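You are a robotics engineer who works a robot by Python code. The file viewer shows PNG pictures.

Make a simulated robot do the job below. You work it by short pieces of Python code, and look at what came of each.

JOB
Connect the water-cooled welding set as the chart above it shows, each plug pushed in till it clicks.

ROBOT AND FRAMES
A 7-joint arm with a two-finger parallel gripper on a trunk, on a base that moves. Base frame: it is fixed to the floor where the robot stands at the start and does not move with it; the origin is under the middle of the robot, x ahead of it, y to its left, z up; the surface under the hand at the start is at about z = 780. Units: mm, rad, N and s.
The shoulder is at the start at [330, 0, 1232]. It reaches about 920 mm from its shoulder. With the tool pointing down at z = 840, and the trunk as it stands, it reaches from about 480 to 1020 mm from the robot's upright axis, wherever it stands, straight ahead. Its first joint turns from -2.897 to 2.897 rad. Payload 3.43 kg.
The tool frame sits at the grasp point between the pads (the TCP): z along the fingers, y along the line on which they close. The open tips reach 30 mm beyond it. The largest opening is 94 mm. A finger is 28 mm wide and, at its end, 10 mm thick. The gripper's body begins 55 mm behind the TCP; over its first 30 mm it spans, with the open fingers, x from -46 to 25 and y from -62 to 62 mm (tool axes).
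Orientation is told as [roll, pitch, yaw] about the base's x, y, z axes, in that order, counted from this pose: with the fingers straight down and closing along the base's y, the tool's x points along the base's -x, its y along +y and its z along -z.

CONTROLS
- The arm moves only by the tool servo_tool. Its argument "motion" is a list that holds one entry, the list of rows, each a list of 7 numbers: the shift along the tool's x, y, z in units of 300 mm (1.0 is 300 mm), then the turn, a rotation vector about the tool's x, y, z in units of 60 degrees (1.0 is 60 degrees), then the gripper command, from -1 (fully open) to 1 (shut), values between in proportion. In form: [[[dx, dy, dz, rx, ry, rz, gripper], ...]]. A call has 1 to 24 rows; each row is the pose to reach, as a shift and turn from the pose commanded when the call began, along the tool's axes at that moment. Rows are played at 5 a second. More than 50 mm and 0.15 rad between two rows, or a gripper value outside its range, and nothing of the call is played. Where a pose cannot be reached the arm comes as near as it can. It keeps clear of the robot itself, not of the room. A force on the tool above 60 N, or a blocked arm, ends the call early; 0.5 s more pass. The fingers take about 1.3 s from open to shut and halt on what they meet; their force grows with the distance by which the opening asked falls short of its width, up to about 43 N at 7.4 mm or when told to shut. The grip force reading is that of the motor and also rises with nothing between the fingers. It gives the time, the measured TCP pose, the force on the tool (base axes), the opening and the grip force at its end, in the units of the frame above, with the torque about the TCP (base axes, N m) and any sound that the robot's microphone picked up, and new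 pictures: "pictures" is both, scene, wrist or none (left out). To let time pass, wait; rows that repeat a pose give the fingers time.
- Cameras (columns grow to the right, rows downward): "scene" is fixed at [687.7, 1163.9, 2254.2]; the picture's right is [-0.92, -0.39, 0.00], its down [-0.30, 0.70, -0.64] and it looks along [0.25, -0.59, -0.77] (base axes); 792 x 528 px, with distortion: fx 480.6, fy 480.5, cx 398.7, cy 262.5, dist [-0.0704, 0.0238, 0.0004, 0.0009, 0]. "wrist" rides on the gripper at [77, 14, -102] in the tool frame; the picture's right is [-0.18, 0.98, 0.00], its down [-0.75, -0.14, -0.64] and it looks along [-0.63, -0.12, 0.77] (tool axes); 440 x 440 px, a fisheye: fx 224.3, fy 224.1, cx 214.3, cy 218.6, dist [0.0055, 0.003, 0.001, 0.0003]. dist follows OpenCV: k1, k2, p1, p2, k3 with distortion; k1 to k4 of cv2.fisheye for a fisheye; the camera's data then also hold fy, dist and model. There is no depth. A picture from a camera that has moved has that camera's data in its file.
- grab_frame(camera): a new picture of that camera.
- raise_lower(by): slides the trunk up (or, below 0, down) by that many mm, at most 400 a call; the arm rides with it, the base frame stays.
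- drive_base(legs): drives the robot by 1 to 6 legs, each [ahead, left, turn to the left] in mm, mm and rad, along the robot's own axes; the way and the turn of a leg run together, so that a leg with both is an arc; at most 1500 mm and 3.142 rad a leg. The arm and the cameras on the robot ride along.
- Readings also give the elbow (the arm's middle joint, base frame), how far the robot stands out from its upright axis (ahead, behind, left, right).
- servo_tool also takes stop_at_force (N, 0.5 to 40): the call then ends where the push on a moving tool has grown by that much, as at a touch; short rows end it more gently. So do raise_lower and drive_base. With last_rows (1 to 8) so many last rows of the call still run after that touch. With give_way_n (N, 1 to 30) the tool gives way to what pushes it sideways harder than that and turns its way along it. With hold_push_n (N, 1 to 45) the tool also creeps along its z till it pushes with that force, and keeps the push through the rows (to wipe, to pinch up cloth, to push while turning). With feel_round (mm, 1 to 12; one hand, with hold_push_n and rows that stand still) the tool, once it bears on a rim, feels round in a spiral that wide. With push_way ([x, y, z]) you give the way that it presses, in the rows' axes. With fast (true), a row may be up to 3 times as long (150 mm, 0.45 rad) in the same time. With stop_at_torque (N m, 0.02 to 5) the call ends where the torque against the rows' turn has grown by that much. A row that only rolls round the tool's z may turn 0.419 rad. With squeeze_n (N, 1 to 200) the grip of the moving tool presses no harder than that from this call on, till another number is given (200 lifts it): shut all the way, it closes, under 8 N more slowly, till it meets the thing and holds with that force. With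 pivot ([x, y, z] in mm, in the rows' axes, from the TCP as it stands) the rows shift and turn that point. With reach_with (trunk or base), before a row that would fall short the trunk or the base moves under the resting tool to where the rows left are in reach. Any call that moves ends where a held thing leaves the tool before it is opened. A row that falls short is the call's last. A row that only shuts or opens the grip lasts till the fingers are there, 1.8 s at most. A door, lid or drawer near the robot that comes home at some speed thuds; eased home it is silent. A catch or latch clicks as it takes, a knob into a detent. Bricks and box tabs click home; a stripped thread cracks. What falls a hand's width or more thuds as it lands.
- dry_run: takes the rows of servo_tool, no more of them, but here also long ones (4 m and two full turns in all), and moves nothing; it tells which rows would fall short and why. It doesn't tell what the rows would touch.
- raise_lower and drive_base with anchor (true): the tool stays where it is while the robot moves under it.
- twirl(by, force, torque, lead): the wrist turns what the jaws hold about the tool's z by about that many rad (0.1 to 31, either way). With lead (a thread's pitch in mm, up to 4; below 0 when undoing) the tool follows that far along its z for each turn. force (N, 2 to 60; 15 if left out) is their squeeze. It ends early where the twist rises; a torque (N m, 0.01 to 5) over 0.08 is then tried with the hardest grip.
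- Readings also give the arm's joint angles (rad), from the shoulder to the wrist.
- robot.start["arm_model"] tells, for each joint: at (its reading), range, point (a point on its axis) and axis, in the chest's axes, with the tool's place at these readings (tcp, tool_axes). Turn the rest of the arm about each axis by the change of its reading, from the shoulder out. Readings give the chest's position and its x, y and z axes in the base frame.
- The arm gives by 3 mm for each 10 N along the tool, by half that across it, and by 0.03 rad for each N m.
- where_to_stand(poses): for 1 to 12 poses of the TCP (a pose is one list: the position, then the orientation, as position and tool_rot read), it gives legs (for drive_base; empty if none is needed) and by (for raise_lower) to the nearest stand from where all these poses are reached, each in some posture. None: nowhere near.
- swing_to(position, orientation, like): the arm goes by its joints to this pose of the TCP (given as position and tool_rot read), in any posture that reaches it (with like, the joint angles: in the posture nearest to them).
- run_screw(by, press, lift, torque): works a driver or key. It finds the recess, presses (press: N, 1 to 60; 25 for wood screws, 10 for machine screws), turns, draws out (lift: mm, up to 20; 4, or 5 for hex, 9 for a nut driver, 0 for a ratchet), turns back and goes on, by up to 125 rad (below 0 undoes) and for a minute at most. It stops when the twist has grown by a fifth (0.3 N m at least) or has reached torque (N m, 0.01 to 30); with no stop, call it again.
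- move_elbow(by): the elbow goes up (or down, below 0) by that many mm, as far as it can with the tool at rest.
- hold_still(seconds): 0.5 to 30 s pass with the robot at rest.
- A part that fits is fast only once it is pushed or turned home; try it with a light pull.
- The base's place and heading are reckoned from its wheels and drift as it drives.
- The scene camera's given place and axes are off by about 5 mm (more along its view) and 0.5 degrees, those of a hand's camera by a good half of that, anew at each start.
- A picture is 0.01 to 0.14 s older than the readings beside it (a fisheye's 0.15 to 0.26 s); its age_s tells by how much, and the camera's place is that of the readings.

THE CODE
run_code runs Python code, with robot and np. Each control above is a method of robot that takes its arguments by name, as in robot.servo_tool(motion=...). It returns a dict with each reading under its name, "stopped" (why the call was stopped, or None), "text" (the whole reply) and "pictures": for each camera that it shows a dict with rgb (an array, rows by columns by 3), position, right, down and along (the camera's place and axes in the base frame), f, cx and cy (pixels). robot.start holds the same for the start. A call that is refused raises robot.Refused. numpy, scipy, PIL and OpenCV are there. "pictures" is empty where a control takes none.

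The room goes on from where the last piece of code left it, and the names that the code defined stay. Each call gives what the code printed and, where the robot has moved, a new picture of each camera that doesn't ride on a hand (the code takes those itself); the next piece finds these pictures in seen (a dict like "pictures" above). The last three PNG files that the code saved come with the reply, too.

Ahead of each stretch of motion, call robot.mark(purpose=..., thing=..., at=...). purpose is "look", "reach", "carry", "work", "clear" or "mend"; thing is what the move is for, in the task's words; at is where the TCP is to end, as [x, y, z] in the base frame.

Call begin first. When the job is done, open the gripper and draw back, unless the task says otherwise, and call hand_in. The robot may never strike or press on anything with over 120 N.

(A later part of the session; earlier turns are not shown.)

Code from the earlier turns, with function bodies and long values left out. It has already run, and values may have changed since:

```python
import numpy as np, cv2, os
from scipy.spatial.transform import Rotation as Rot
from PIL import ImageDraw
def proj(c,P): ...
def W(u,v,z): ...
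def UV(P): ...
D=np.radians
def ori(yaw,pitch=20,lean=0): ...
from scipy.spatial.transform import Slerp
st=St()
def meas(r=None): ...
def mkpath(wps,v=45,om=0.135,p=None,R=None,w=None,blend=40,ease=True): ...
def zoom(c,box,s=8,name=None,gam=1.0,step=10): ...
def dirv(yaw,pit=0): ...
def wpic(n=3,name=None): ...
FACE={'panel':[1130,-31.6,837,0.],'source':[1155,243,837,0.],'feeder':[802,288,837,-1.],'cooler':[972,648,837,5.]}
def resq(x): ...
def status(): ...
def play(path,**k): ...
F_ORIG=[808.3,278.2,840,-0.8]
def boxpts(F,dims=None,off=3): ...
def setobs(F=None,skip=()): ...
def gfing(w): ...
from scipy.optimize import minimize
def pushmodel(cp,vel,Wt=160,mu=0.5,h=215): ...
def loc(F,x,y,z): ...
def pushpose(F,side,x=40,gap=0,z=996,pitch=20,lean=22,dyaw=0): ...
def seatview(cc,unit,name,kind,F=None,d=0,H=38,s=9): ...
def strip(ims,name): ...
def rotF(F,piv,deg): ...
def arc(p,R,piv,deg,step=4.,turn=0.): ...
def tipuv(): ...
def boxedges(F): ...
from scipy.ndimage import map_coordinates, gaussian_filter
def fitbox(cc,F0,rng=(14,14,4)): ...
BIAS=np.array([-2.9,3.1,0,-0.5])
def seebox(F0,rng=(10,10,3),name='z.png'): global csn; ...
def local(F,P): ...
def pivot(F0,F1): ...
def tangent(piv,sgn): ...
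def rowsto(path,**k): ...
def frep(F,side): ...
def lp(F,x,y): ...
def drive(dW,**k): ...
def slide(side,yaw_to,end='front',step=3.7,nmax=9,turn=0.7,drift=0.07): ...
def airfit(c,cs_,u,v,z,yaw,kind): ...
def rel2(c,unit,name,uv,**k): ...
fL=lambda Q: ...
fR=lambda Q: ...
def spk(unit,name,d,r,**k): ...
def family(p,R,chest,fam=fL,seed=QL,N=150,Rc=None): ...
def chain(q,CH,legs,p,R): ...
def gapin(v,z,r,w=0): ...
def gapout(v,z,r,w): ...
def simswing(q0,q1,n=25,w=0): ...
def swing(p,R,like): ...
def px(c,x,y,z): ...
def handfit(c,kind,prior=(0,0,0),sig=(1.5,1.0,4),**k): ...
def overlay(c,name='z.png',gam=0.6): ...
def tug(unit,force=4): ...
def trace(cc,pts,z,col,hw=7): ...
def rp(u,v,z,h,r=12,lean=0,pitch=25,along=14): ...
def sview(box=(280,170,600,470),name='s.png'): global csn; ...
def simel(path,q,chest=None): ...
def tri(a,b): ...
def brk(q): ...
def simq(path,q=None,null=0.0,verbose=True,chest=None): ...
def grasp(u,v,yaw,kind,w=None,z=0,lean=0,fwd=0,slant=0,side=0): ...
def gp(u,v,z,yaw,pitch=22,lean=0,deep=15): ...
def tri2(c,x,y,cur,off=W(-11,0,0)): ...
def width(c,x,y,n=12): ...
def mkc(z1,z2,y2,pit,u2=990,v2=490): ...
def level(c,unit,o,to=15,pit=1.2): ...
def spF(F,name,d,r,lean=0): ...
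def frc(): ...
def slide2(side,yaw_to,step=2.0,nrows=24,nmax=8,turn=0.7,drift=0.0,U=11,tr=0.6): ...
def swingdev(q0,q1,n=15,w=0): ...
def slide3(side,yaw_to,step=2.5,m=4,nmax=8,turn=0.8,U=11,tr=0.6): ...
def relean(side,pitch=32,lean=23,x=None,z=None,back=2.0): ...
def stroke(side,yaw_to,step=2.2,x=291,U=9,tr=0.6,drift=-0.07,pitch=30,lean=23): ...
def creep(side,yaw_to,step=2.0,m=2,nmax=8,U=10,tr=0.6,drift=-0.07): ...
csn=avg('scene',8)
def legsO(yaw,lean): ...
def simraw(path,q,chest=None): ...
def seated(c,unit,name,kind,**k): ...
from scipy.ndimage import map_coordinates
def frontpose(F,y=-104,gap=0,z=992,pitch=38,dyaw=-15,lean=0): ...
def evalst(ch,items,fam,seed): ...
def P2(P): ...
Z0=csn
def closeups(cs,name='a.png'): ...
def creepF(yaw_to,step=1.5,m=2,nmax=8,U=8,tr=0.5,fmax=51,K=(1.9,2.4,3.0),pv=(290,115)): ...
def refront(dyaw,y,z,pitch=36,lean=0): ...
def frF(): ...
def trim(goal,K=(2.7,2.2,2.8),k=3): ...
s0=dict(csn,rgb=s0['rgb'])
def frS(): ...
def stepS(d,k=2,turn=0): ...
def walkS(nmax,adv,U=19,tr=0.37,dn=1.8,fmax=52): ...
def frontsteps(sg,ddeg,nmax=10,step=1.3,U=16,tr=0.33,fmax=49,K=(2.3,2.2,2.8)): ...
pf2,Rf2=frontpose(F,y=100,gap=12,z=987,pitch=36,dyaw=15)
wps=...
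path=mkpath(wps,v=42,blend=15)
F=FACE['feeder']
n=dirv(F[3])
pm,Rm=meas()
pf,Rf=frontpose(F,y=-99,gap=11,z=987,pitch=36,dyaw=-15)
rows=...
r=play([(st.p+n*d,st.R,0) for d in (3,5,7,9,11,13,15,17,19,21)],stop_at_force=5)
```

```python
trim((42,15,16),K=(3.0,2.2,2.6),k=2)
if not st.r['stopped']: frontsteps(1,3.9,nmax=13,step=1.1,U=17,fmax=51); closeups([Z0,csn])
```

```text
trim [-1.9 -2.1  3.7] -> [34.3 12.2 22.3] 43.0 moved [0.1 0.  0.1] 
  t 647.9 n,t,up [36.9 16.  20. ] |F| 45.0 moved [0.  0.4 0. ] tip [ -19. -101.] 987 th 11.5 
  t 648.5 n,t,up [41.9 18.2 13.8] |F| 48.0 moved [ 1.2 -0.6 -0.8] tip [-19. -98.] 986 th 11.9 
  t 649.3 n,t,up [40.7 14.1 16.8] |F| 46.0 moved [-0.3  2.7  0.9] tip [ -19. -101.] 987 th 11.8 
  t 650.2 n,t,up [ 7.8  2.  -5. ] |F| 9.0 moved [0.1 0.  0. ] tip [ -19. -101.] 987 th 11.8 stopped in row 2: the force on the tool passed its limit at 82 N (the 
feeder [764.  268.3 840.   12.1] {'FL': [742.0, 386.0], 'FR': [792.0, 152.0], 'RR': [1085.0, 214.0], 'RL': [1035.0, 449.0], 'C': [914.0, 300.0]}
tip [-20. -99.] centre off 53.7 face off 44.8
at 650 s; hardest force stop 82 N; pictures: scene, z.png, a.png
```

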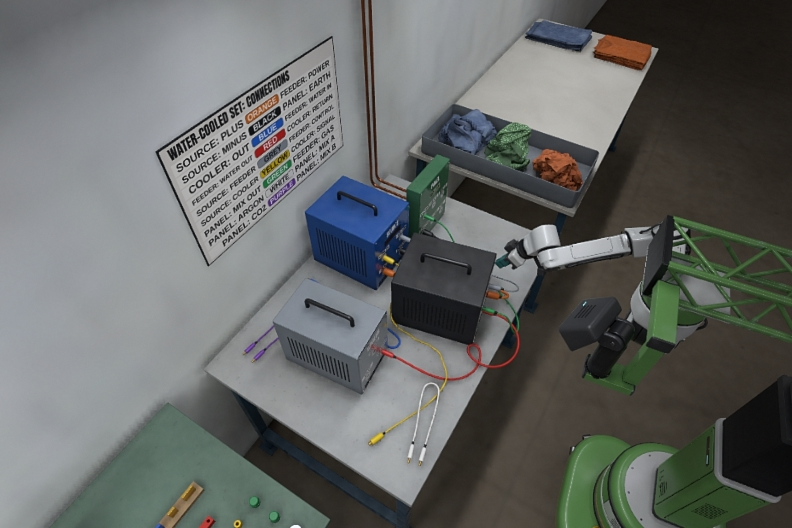

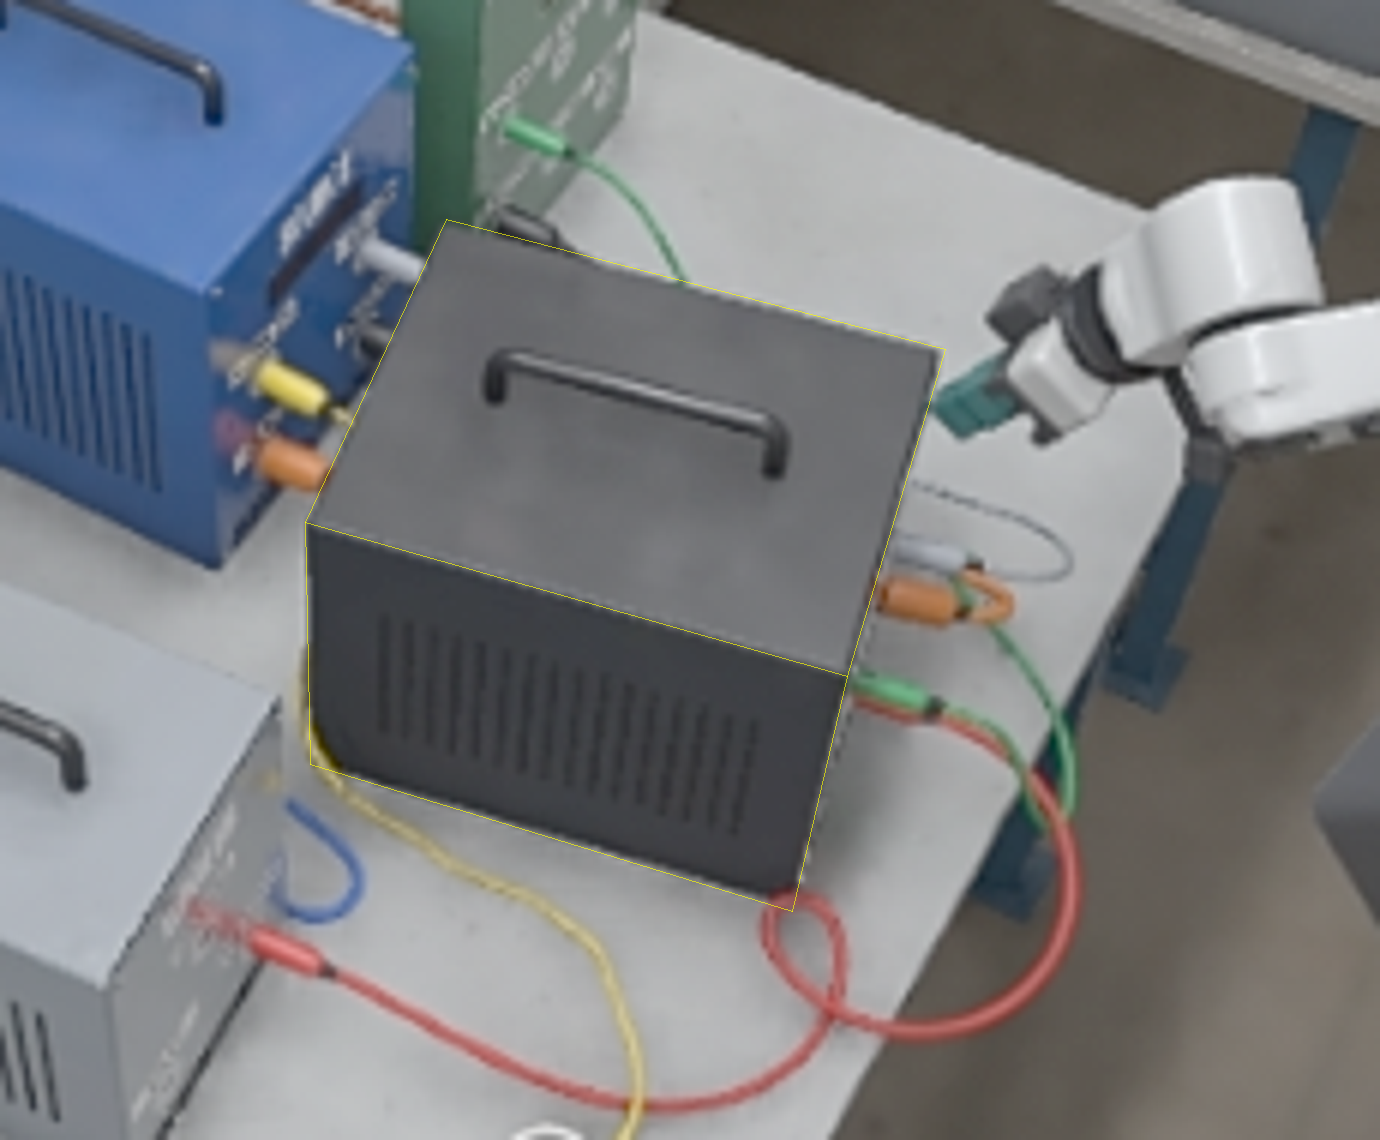

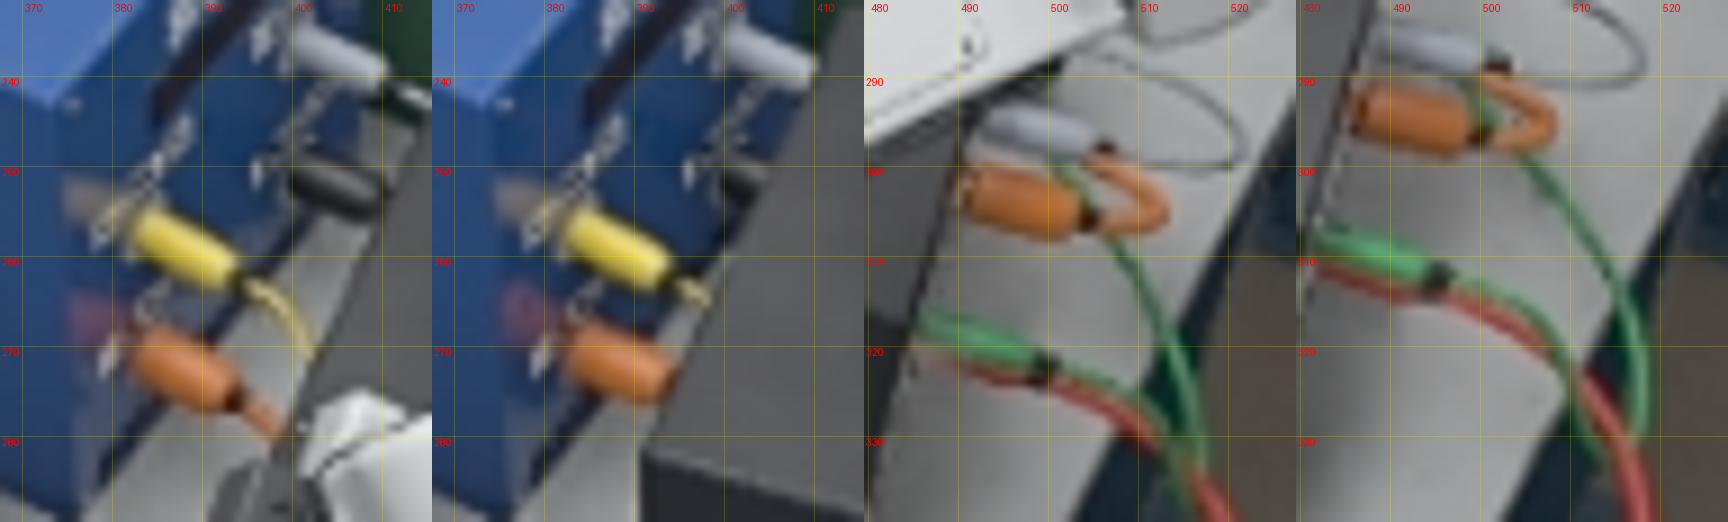

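```python
st.p,st.R=meas(); frontsteps(1,3.9,nmax=14,step=1.1,U=15,tr=0.27,fmax=52); closeups([Z0,csn])
```

```text
t 651.1 n,t,up [28.5  8.3  1.7] |F| 30.0 moved [ 1.3  1.4 -0.6] tip [ -19. -101.] 986 th 12.1 
  t 651.7 n,t,up [31.1  8.7  8.5] |F| 33.0 moved [ 0.1 -0.   0.2] tip [ -19. -100.] 986 th 12.1 
  t 652.3 n,t,up [35.6 11.3  8.9] |F| 38.0 moved [-0.   0.1  0.1] tip [ -19. -101.] 986 th 12.1 
  t 653.0 n,t,up [38.3 13.6 10.5] |F| 42.0 moved [-1.3 -1.9  0.1] tip [-20. -99.] 986 th 12.1 
  t 653.6 n,t,up [40.3 16.2 13.5] |F| 45.0 moved [1.8 2.2 1. ] tip [ -19. -100.] 987 th 12.2 
  t 654.2 n,t,up [41.7 17.  13.1] |F| 47.0 moved [ 0.2  0.2 -0.1] tip [ -19. -100.] 987 th 12.3 
  t 655.1 n,t,up [ 6.5  1.8 -3.8] |F| 8.0 moved [-1.1 -0.8 -0.6] tip [ -19. -100.] 987 th 12.1 stopped in row 2: the force on the tool passed its limit at 75 N (the 
feeder [764.6 266.9 840.   12.6] {'FL': [741.0, 385.0], 'FR': [794.0, 150.0], 'RR': [1086.0, 216.0], 'RL': [1034.0, 450.0], 'C': [914.0, 300.0]}
tip [-20. -99.] centre off 53.5 face off 44.5
at 655 s; hardest force stop 75 N; pictures: scene, z.png, a.png
```

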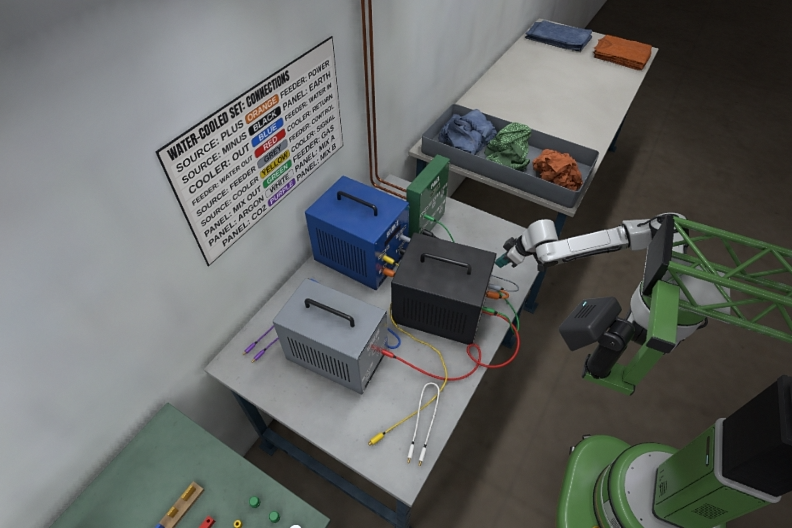

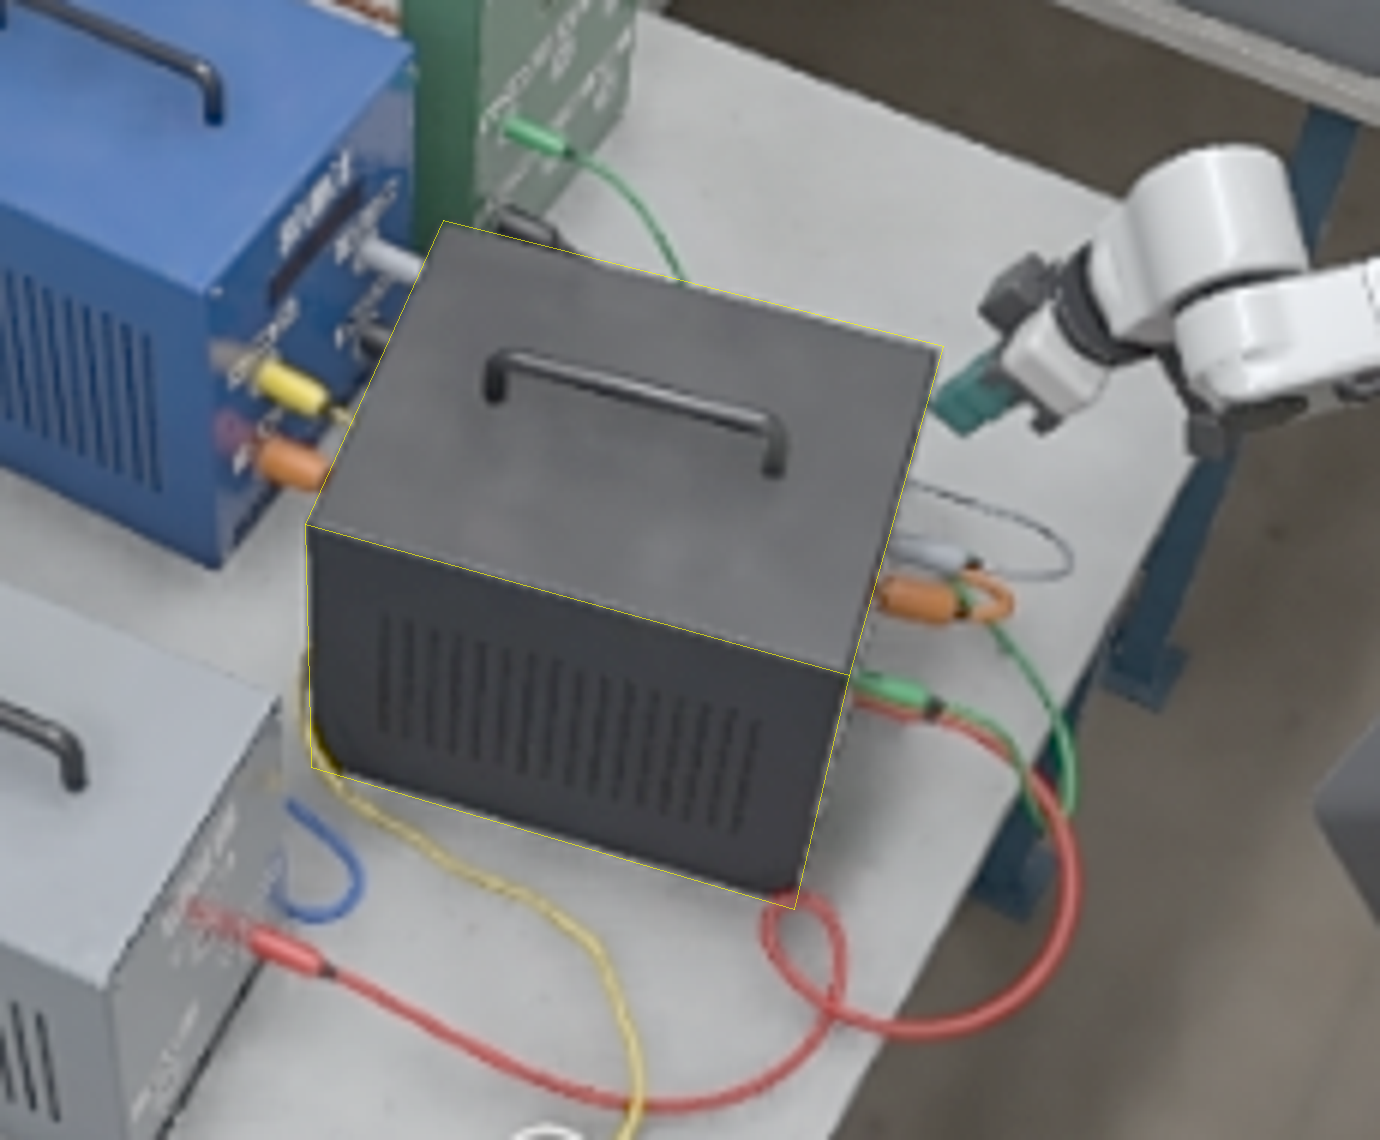

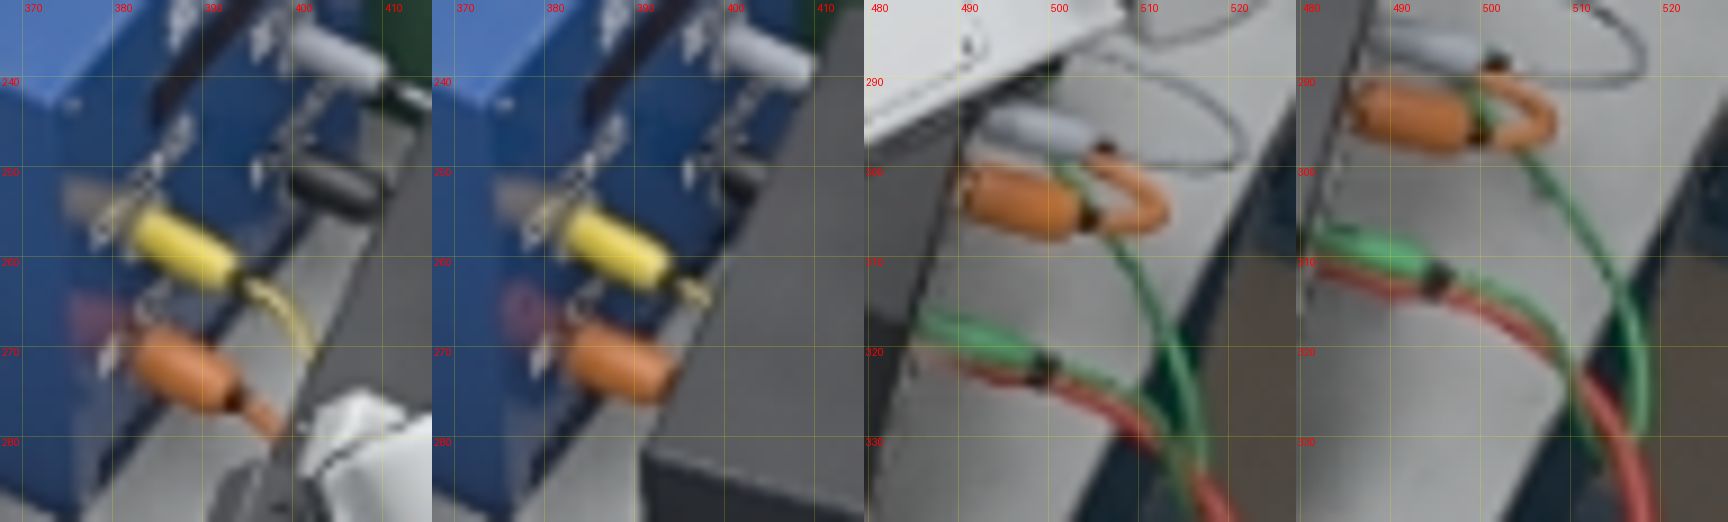

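```python
def parse(t): return dict(l.split(': ',1) for l in t.split('\n') if ': ' in l)
prev=None
for t in st.log[-62:]:
    L=parse(t); q=np.array(eval(L['joint angles'])); 
    print(L['time_s'],np.round(np.linalg.norm(eval(L['contact_force']))),q.round(2) if prev is None else ((q-prev)*1000).round().astype(int),L['robot x, y, heading'],L['chest position'],L['grip_width'],'STOP' if 'its limit' in t else ''); prev=q
print(prev)
```

```text
599.4 43.0 [ 1.86  1.32 -1.97  2.1   0.8  -0.84  0.64] [57.1, 390.3, 0.005] [383.6, 396.8, 1349.2] 0.4 
600.1 46.0 [-7  3  3 -7  5 -1 -5] [57.1, 390.2, 0.005] [383.8, 396.6, 1349.0] 0.5 
600.8 46.0 [ -7  11   2 -12  25  12 -18] [57.1, 390.2, 0.005] [383.4, 396.7, 1349.2] 0.5 
601.6 45.0 [-1  2  2 -5  3  5 -9] [57.1, 390.3, 0.006] [383.6, 396.9, 1349.1] 0.2 
602.2 47.0 [ -6  10   0 -11  30  18 -24] [57.0, 390.2, 0.005] [383.5, 396.8, 1349.2] 0.3 
602.8 46.0 [ -5   9 -13 -10  -9  21   7] [57.1, 390.2, 0.006] [384.6, 397.4, 1351.2] 0.2 
603.7 46.0 [ -9  10   2 -10  21   8 -16] [57.1, 390.2, 0.005] [384.7, 397.2, 1350.9] 0.3 
604.1 45.0 [ 0  0  0 -4  5  2 -2] [57.1, 390.2, 0.005] [384.6, 397.3, 1351.0] 0.0 
605.9 1.0 [ 82 -38 -14  45 -78  33  -8] [57.1, 390.2, 0.006] [384.8, 398.0, 1350.0] 0.0 
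609.5 1.0 [-1146    51    33  -467  -154  -424   384] [57.2, 390.2, 0.006] [385.4, 397.2, 1347.3] 0.0 
611.3 2.0 [ 12  -2   7  -6   5  11 -18] [57.2, 390.2, 0.005] [385.3, 397.1, 1347.3] 0.0 
612.4 22.0 [  5   3  12  -5  33  14 -26] [57.0, 390.4, 0.006] [385.5, 397.7, 1348.9] 0.0 
613.2 34.0 [  9   0   7   0  20  15 -17] [57.1, 390.4, 0.006] [385.6, 398.1, 1348.9] 0.0 
613.8 40.0 [ 2  0  4  0  5  4 -2] [57.1, 390.3, 0.006] [385.7, 398.0, 1348.9] 0.0 
614.5 45.0 [-4  0  5 -7 17 -4 -7] [57.0, 390.3, 0.006] [385.3, 398.0, 1349.0] 0.0 
615.0 47.0 [-2  0  2 -2  0 -3  2] [57.1, 390.3, 0.006] [385.4, 398.2, 1349.0] 0.0 
615.5 50.0 [-5  0  5 -7 14 -7  3] [57.1, 390.3, 0.006] [385.2, 398.1, 1349.1] 0.0 
616.2 48.0 [ 2  0  4 -1  5  3 -7] [57.3, 390.3, 0.006] [385.2, 397.6, 1347.5] 0.0 
617.0 48.0 [ 0 -1  1 -4 -5  2  2] [57.2, 390.3, 0.006] [385.2, 397.8, 1347.6] 0.0 
617.6 50.0 [-4 -2  2 -8 -1 -2  3] [57.1, 390.3, 0.006] [384.9, 397.9, 1347.8] 0.0 
618.5 51.0 [ -5   9  -9 -11  17  12   9] [57.2, 390.3, 0.006] [385.8, 398.9, 1350.4] 0.0 
619.4 51.0 [-5  0  2 -9  0 -6  2] [57.2, 390.3, 0.006] [385.8, 399.2, 1350.4] 0.0 
620.3 10.0 [  0 -14  21  -1   7  -2 -11] [56.0, 394.3, 0.002] [385.8, 396.4, 1349.2] 0.0 STOP
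621.2 20.0 [  3  14 -12  -4  17  17  -7] [56.0, 391.8, 0.018] [385.1, 397.9, 1349.7] 0.0 
621.8 34.0 [  7   1  10  -3  28  14 -22] [56.0, 391.8, 0.018] [385.0, 398.3, 1349.6] 0.0 
622.4 43.0 [  9   0   7   1  21  12 -18] [56.2, 391.8, 0.018] [385.5, 399.0, 1349.7] 0.0 
623.0 47.0 [-2 -1  4 -3  6  0 -1] [56.1, 391.7, 0.018] [385.0, 398.8, 1350.0] 0.0 
623.6 49.0 [-3  0  3 -5  8 -3  0] [56.1, 391.7, 0.018] [385.1, 398.8, 1349.9] 0.0 
624.3 49.0 [ 0  0  4  0  5 -4  0] [56.2, 391.7, 0.018] [385.4, 398.9, 1349.8] 0.0 
624.8 53.0 [-2  0  2 -4  4 -1 -2] [56.1, 391.7, 0.018] [385.1, 399.1, 1350.0] 0.0 
626.5 1.0 [-26   7   1  18 -19 -39  36] [56.2, 391.6, 0.018] [386.1, 397.4, 1348.4] 0.0 
629.7 2.0 [1005   66 -345  825 -203  463 -261] [56.2, 391.6, 0.018] [385.9, 397.3, 1348.1] 0.0 
631.3 2.0 [-14  -7   8  -7   2  -7   5] [56.2, 391.6, 0.018] [385.9, 397.3, 1348.1] 0.0 
632.2 23.0 [-17   7   9   2  21 -25  17] [55.9, 391.5, 0.016] [384.5, 396.9, 1347.6] 0.0 
632.8 37.0 [-12   3   9   5  10 -28  18] [56.0, 391.5, 0.016] [384.4, 396.6, 1347.6] 0.0 
633.5 39.0 [ -4  -5   3   5  -5 -26  21] [56.1, 391.5, 0.016] [384.7, 396.6, 1347.6] 0.8 
633.9 43.0 [ -3  -2   2   2   0 -10   7] [56.1, 391.6, 0.016] [384.5, 396.6, 1347.7] 0.9 
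634.7 48.0 [-11  -7   5   5  -5 -26  19] [56.0, 391.6, 0.016] [384.2, 396.8, 1347.7] 0.5 
635.4 48.0 [-3 -3  2  2  0 -9  9] [56.1, 391.6, 0.016] [384.4, 396.8, 1347.8] 0.5 
636.2 46.0 [ -4  -9   4   5  -7 -16  12] [56.1, 391.6, 0.018] [384.6, 396.8, 1347.7] 0.5 
637.2 46.0 [ -5 -12   3   4  -9 -16  14] [56.1, 391.6, 0.018] [384.6, 397.0, 1347.6] 0.1 
637.9 45.0 [ -3  -7   0   3  -8 -13  10] [56.1, 391.6, 0.016] [384.6, 396.8, 1347.7] 0.3 
638.6 48.0 [ -4  -9   2   2  -9 -14  11] [56.0, 391.6, 0.016] [384.2, 396.6, 1347.9] 0.4 
639.5 48.0 [ -7 -15   2   7 -18 -25  17] [56.1, 391.6, 0.018] [384.7, 397.1, 1347.6] 0.3 
642.3 1.0 [ 182  -34  110 -276   27   66   93] [56.2, 391.6, 0.018] [386.4, 397.6, 1347.2] 0.1 
643.7 1.0 [-13  -3   5  -7   3  -3   0] [56.2, 391.6, 0.018] [386.4, 397.6, 1347.3] 0.1 
644.4 20.0 [-14  14   5  -3  30 -11  -4] [55.9, 391.7, 0.016] [384.0, 397.5, 1347.2] 0.1 
645.2 41.0 [-15  17   3  -5  36  -5  -9] [55.9, 391.7, 0.016] [383.5, 397.7, 1347.4] 0.3 
645.8 44.0 [-4  9  0 -2 16  2 -8] [56.0, 391.7, 0.018] [383.5, 397.8, 1347.4] 0.4 
646.7 52.0 [ -7  14   0 -11  31  19 -23] [56.1, 391.7, 0.018] [383.5, 397.9, 1347.4] 0.9 
647.4 43.0 [ -2   0   4   4   2 -10   5] [56.2, 391.6, 0.018] [384.4, 397.4, 1347.0] 0.5 
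647.9 45.0 [-3  2  0 -2  4 -2  0] [56.1, 391.6, 0.018] [384.0, 397.6, 1347.3] 0.4 
648.5 48.0 [  2   3  -2  -7  10  19 -19] [56.1, 391.7, 0.018] [383.8, 397.8, 1347.4] 0.7 
649.3 46.0 [-9  7  4 -5 11 -5 -3] [56.0, 391.6, 0.016] [383.8, 397.4, 1347.4] 0.4 
650.2 9.0 [-4  7  0  0 12 -5 -6] [56.1, 395.4, 0.008] [385.4, 396.4, 1347.1] 0.0 STOP
651.1 30.0 [-13  11   5  -7  31  -7  -8] [52.6, 394.5, 0.006] [383.4, 397.6, 1347.2] 0.0 
651.7 33.0 [-7  7  2  0 14 -7  0] [52.9, 394.4, 0.006] [383.7, 397.5, 1347.2] 0.0 
652.3 38.0 [-6  7  0 -4 16  0 -9] [52.9, 394.5, 0.007] [383.6, 397.7, 1347.3] 0.3 
653.0 42.0 [ -7  10   0  -5  21   3 -14] [52.9, 394.5, 0.007] [383.6, 397.7, 1347.3] 0.5 
653.6 45.0 [ -5  11   0  -5  24  11 -21] [52.9, 394.5, 0.007] [383.5, 397.8, 1347.3] 1.0 
654.2 47.0 [  2   1  -2  -2   7  10 -12] [52.9, 394.5, 0.007] [383.5, 397.8, 1347.3] 1.1 
655.1 8.0 [ -2   7   2  -2  20   0 -14] [55.9, 397.7, 0.011] [384.7, 398.2, 1346.6] 0.2 STOP
[ 1.74   1.485 -2.033  2.08   0.922 -0.81   0.714]
at 655 s; pictures: none, as the robot has not moved
```

```python
F=FACE['feeder']; st.p,st.R=meas(); n=dirv(F[3]); print('drift deg',np.degrees(Rot.from_matrix(st.R@ori(F[3]-15,36,0).T).as_rotvec()).round(1))
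g=gfing(0); g=g[g[:,2]==30]; d0=((st.p+g@st.R.T)@n).max(); R2=ori(F[3]-17,37,-3); tip=st.p+st.R@[0,0,30]; lo=local(F,tipuv()); tip=tip+dirv(F[3]+90)*(-101-lo[1]); tip[2]=990
p2=tip-R2@[0,0,30]; p2=p2+n*(d0-((p2+g@R2.T)@n).max()); sl=Slerp([0,1],Rot.from_matrix([st.R,R2]))
rows=[(st.p+(p2-st.p)*f-n*b,sl(f).as_matrix(),w) for f,b,w in ((0,5,7),(0.5,6,7),(1,6,7),(1,5,0),(1,3,0),(1,0,0),(1,-3,0))]
r=rowsto(rows); st.w=0; status(); print(local(F,tipuv()).round(1),frF().round(1))
KF=np.array([[2.7,0.7,-1.0],[0.7,2.0,-0.4],[-1.0,-0.4,3.1]])
def admit(nmax,adv,Ft=54,dirn=(0.93,0.25,0.27),lim=2.6):
    F=FACE['feeder']; n=dirv(F[3]); t=-dirv(F[3]+90); dirn=np.array(dirn)/np.linalg.norm(dirn); t00=None
    for i in range(nmax):
        f=frF(); f0=np.linalg.norm(f); goal=dirn*min(Ft,f0+(16 if f0<28 else 8)); d=np.linalg.solve(KF,goal-f)*0.85; L=np.linalg.norm(d)
        if f0>40: d*=min(1,lim/L); t00=tipuv() if t00 is None else t00
        k=max(2,int(np.ceil(np.linalg.norm(d)/3))); dp=n*d[0]+t*d[1]+np.array([0,0,d[2]]); t0=tipuv()
        r=rowsto([(st.p+dp*(j+1)/k,st.R,0) for j in range(k)]); mv=tipuv()-t0; tot=np.zeros(3) if t00 is None else tipuv()-t00
        print(r['time_s'],d.round(1),'->',frF().round(1),np.linalg.norm(frF()).round(),'total n,t',np.round([UV(n)@tot,UV(t)@tot],1),'w',r['grip_width'],(r['stopped'] or '')[:70])
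        if r['stopped'] or UV(n)@tot>adv or np.linalg.norm(frF())>57: break
    FACE['feeder']=F=seebox(rotF(F,np.array(UV(loc(F,303,65,0))[:2]),np.degrees(max(0,UV(n)@tot)/160)),rng=(6,6,2)); setobs()
    print('tip',local(F,tipuv()).round(),'centre off',np.linalg.norm(boxpts(F)['C']-[960.8,274.8]).round(1),'face off',np.linalg.norm(np.array(F[:2])-[807.8,277.6]).round(1))
if frF()[0]>2: admit(11,9,Ft=53); closeups([Z0,csn])
```

```text
drift deg [1.3 7.8 3.5]
t656.7 S [788.4 162.7 993.2] F [-9.4 -0.5  0.6] M [0.06 0.14 0.03] w 0.1 31.5 q [ 1.84  1.32 -2.04  2.13  0.57 -0.87  0.86] elb [ 307.   94. 1238.] sh [ 321.  451. 1348.] clr (170, 'wristax', 'feeder') |  ['stops so far: 8, the hardest at 82 N']
[ -19.8 -101.7] [ 9.3  1.6 -0.6]
657.5 [5.8 0.8 4. ] -> [20.5  5.9  5.2] 22.0 total n,t [0. 0.] w 0.1 
658.3 [5.8 0.1 3.3] -> [36.9  7.7 10.2] 39.0 total n,t [0. 0.] w 0.1 
658.9 [2.4 1.2 1.6] -> [45.8 10.6 10.6] 48.0 total n,t [0. 0.] w 0.1 
659.6 [1.4 0.9 1.6] -> [45.1  8.9 15. ] 48.0 total n,t [1.2 1.2] w 0.1 
660.5 [1.1 1.5 0.4] -> [44.8 10.4 16. ] 49.0 total n,t [1.3 2.9] w 0.1 
661.3 [1.2 0.8 0. ] -> [43.6  8.7 15.5] 47.0 total n,t [2.  5.3] w 0.1 
662.1 [1.5 1.5 0.4] -> [46.4  5.7 16.4] 50.0 total n,t [4.1 9. ] w 0.1 
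662.7 [ 0.   2.6 -0.1] -> [42.1  6.9 17.7] 46.0 total n,t [4.3 9.5] w 0.1 
663.5 [ 1.6  2.  -0.1] -> [46.6  9.7 15.6] 50.0 total n,t [ 5.6 12.3] w 0.1 
664.1 [ 0.5  1.3 -0. ] -> [48.5 10.7 12.9] 51.0 total n,t [ 5.8 12.6] w 0.1 
664.8 [0.2 1.2 0.6] -> [46.9  9.7 15.4] 50.0 total n,t [ 6.5 12.2] w 0.1 
feeder [769.7 255.1 840.   15.1] {'FL': [741.0, 372.0], 'FR': [804.0, 140.0], 'RR': [1093.0, 218.0], 'RL': [1031.0, 450.0], 'C': [917.0, 295.0]}
tip [ -19. -100.] centre off 47.8 face off 44.3
at 665 s; pictures: scene, z.png, a.png
```

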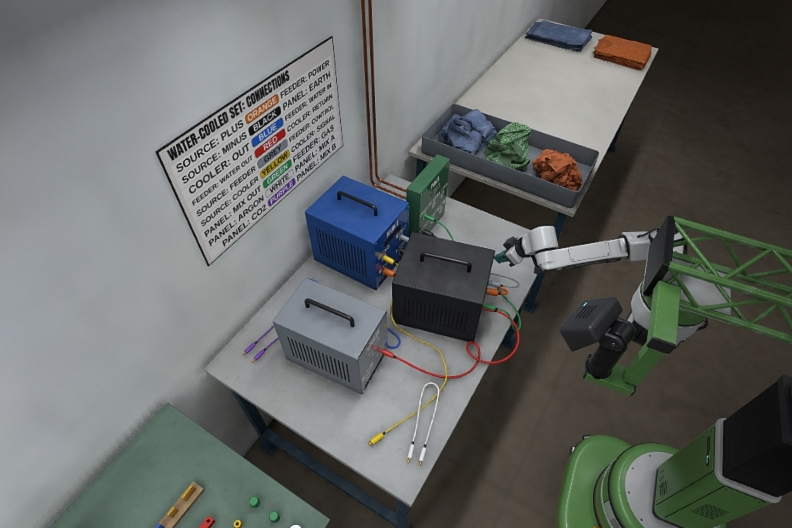

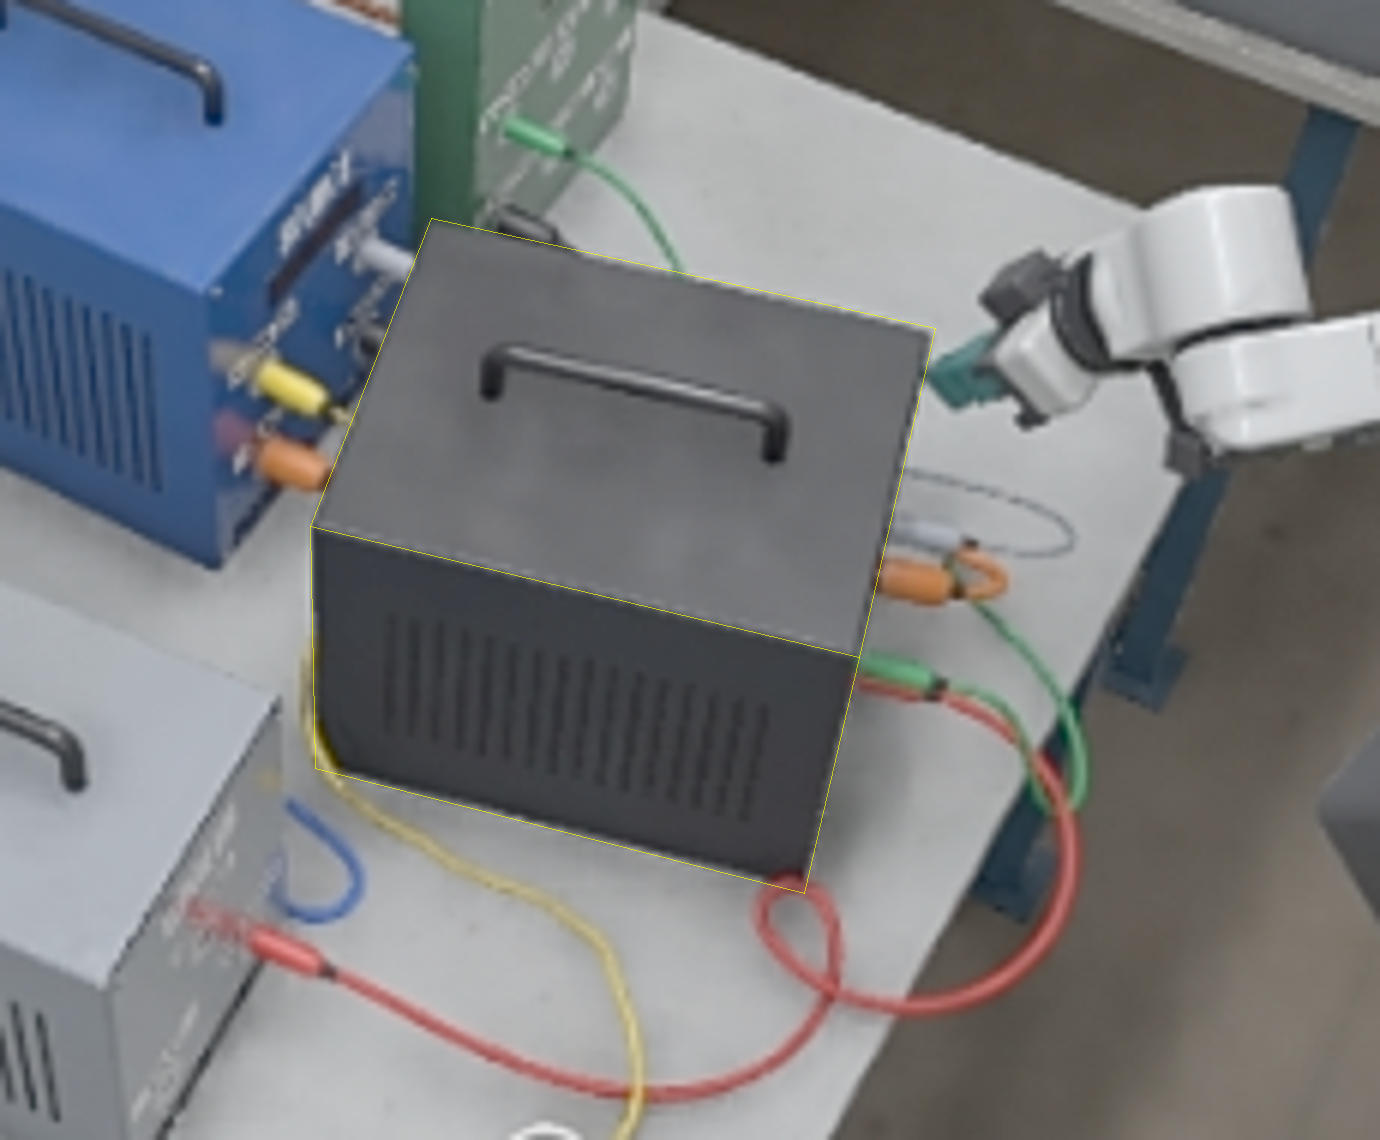

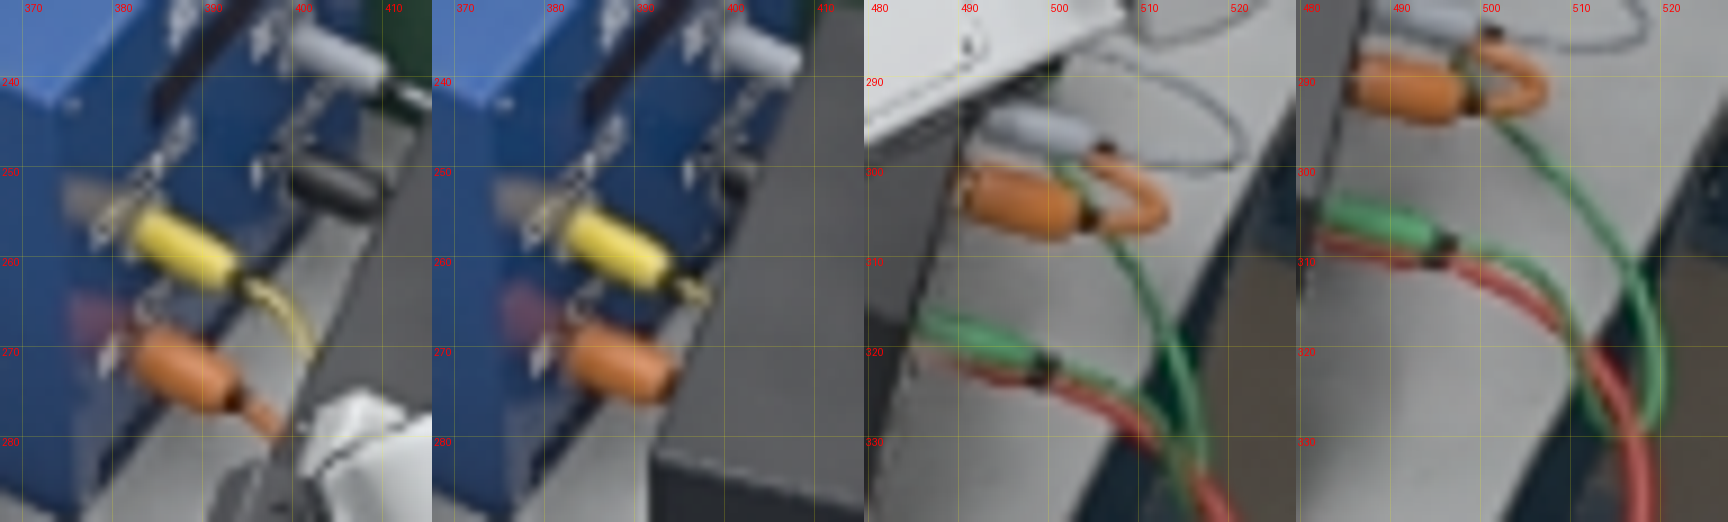

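```python
admit(8,4.6,Ft=54); closeups([Z0,csn])
```

```text
665.4 [1.2 0.4 0.2] -> [45.5 11.7 14.9] 49.0 total n,t [0.2 0.3] w 0.1 
666.1 [1.6 0.3 0.5] -> [47.8 10.2 13.8] 51.0 total n,t [1.7 3.8] w 0.1 
667.0 [0.6 1.3 0.6] -> [44.3 10.4 18.4] 49.0 total n,t [1.7 3.9] w 0.1 
667.5 [ 1.5  0.7 -0.5] -> [47.   8.4 15.2] 50.0 total n,t [2.  5.2] w 0.1 
668.1 [0.6 2.  0.3] -> [44.7  8.8 19.9] 50.0 total n,t [3.  7.5] w 0.1 
668.7 [ 1.   1.4 -0.9] -> [44.5  6.4 19.2] 49.0 total n,t [3.8 8.1] w 0.1 
669.6 [ 0.8  2.4 -0.6] -> [ 5.8 -0.2 -3. ] 7.0 total n,t [4.  9.1] w 0.1 stopped in row 2: the force on the tool passed its limit at 78 N (the 
feeder [773.7 246.6 840.   17. ] {'FL': [742.0, 362.0], 'FR': [812.0, 133.0], 'RR': [1099.0, 220.0], 'RL': [1028.0, 450.0], 'C': [920.0, 291.0]}
tip [-20. -99.] centre off 44.0 face off 46.1
at 670 s; hardest force stop 78 N; pictures: scene, z.png, a.png
```

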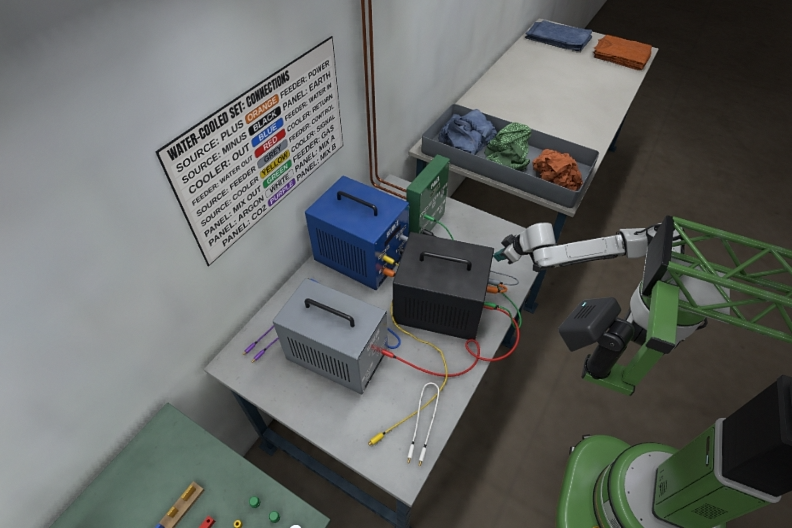

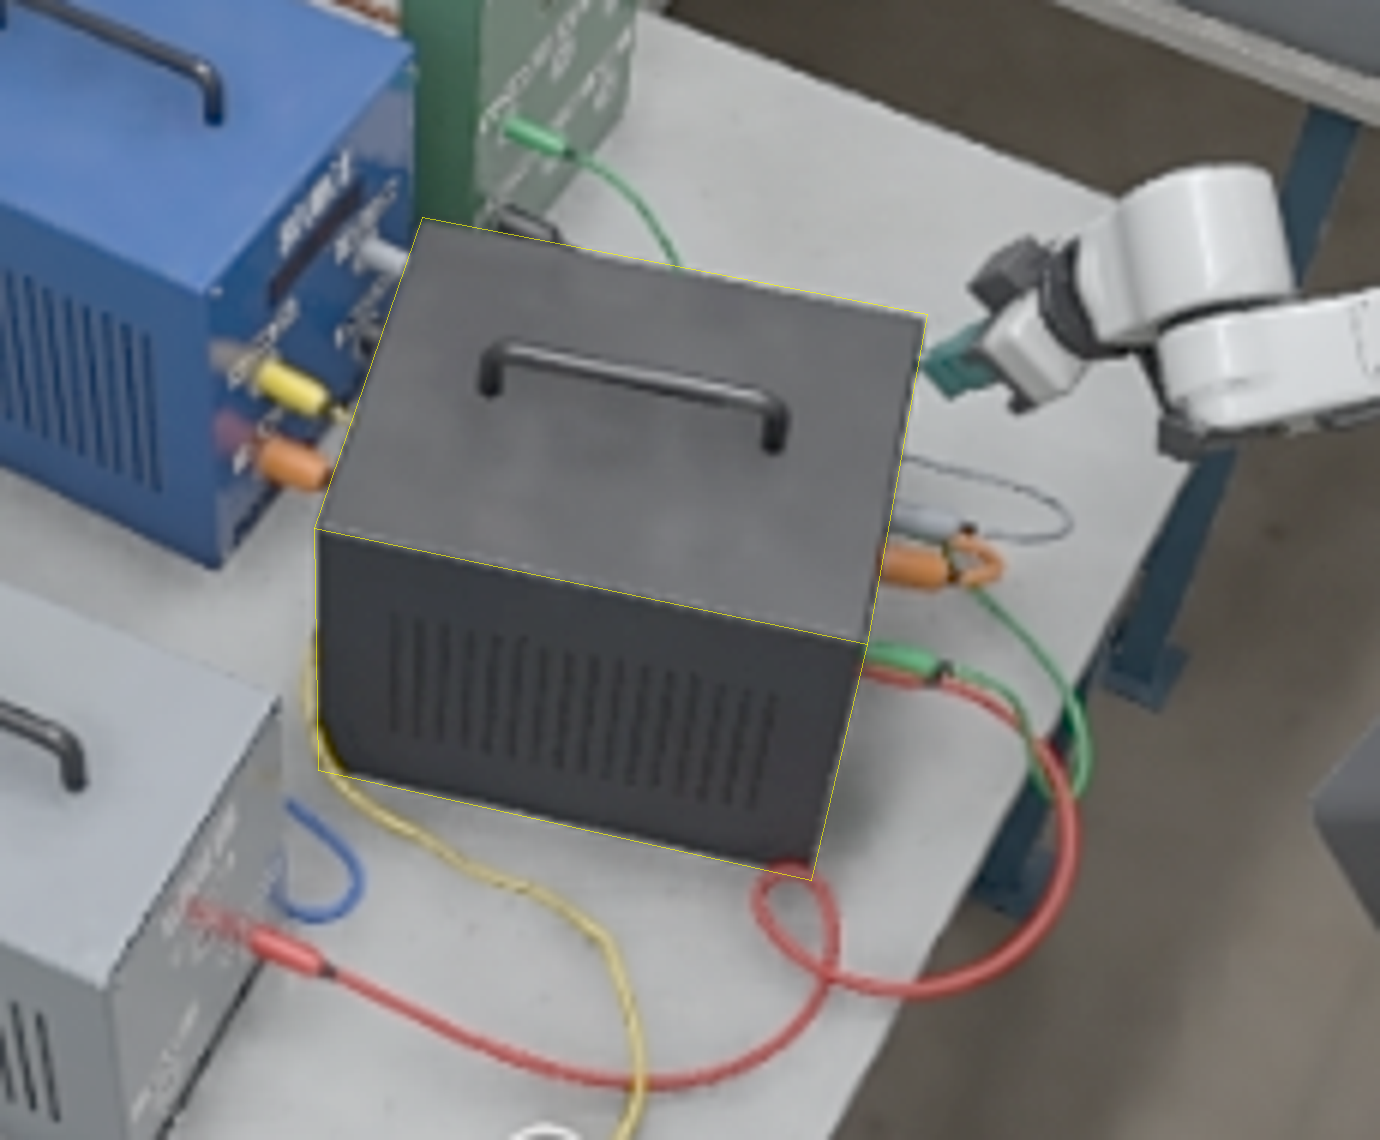

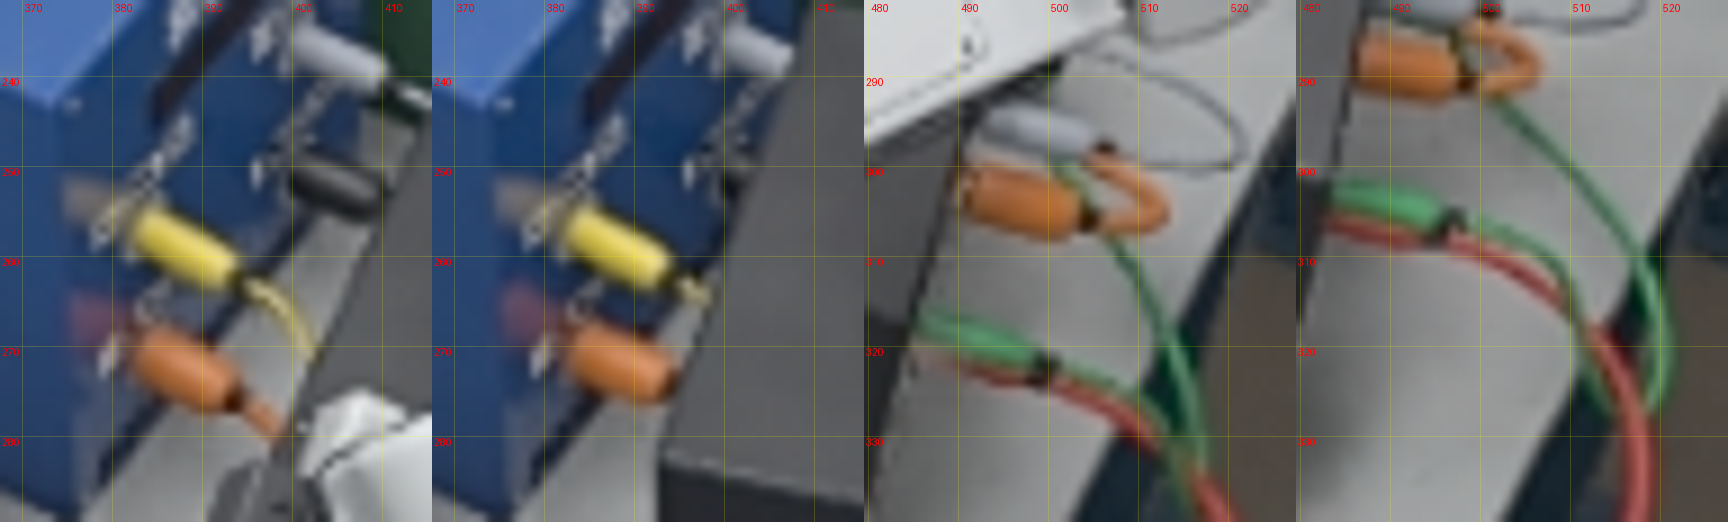

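```python
def handlefit(cc,F):
    g=gaussian_filter(np.log(cc['rgb'].astype(float).mean(2)+8),0.5)
    def pts(x,zt,hl):
        y=D(x[2]); a=np.array([np.cos(y),np.sin(y)]); C=np.array(x[:2]); P=[W(*(C+a*s),zt) for s in np.linspace(-hl+12,hl-12,24)]
        for sg in (-1,1): P+=[W(*(C+a*sg*hl),z) for z in np.linspace(1022,zt-12,10)]
        return np.array(P)
    def sc(x): return map_coordinates(g,proj(cc,pts(x,x[3],x[4]))[:,::-1].T,order=3).mean()
    C=boxpts(np.array(F)+BIAS)['C']; best=None
    for du in (-3,3):
        for dv in (-3,3):
            s=minimize(lambda x:sc(np.r_[x,1058,83.5]),[C[0]+du,C[1]+dv,F[3]],method='Nelder-Mead',options=dict(xatol=.02,fatol=1e-5))
            if best is None or s.fun<best.fun: best=s
    return best.x,proj(cc,pts(best.x,1058,83.5))
F=FACE['feeder']; xa,Pa=handlefit(s0,F_ORIG); xb,Pb=handlefit(csn,F); print(xa.round(1),xb.round(1),(xb-xa).round(1),np.linalg.norm((xb-xa)[:2]).round(1))
ims=[]
for cc,P in ((s0,Pa),(csn,Pb)):
    box=(408,232,478,278); im=zoom(cc,box,13,gam=0.6); d=ImageDraw.Draw(im)
    for p in P: x=(p-box[:2]+.5)*13; d.ellipse([x[0]-2,x[1]-2,x[0]+2,x[1]+2],fill=(255,0,0))
    ims.append(im)
strip(ims,'a.png')
```

```text
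[957.4 283.5  -2.3] [915.6 300.6  16.2] [-41.9  17.1  18.4] 45.2
at 670 s; pictures: a.png
```

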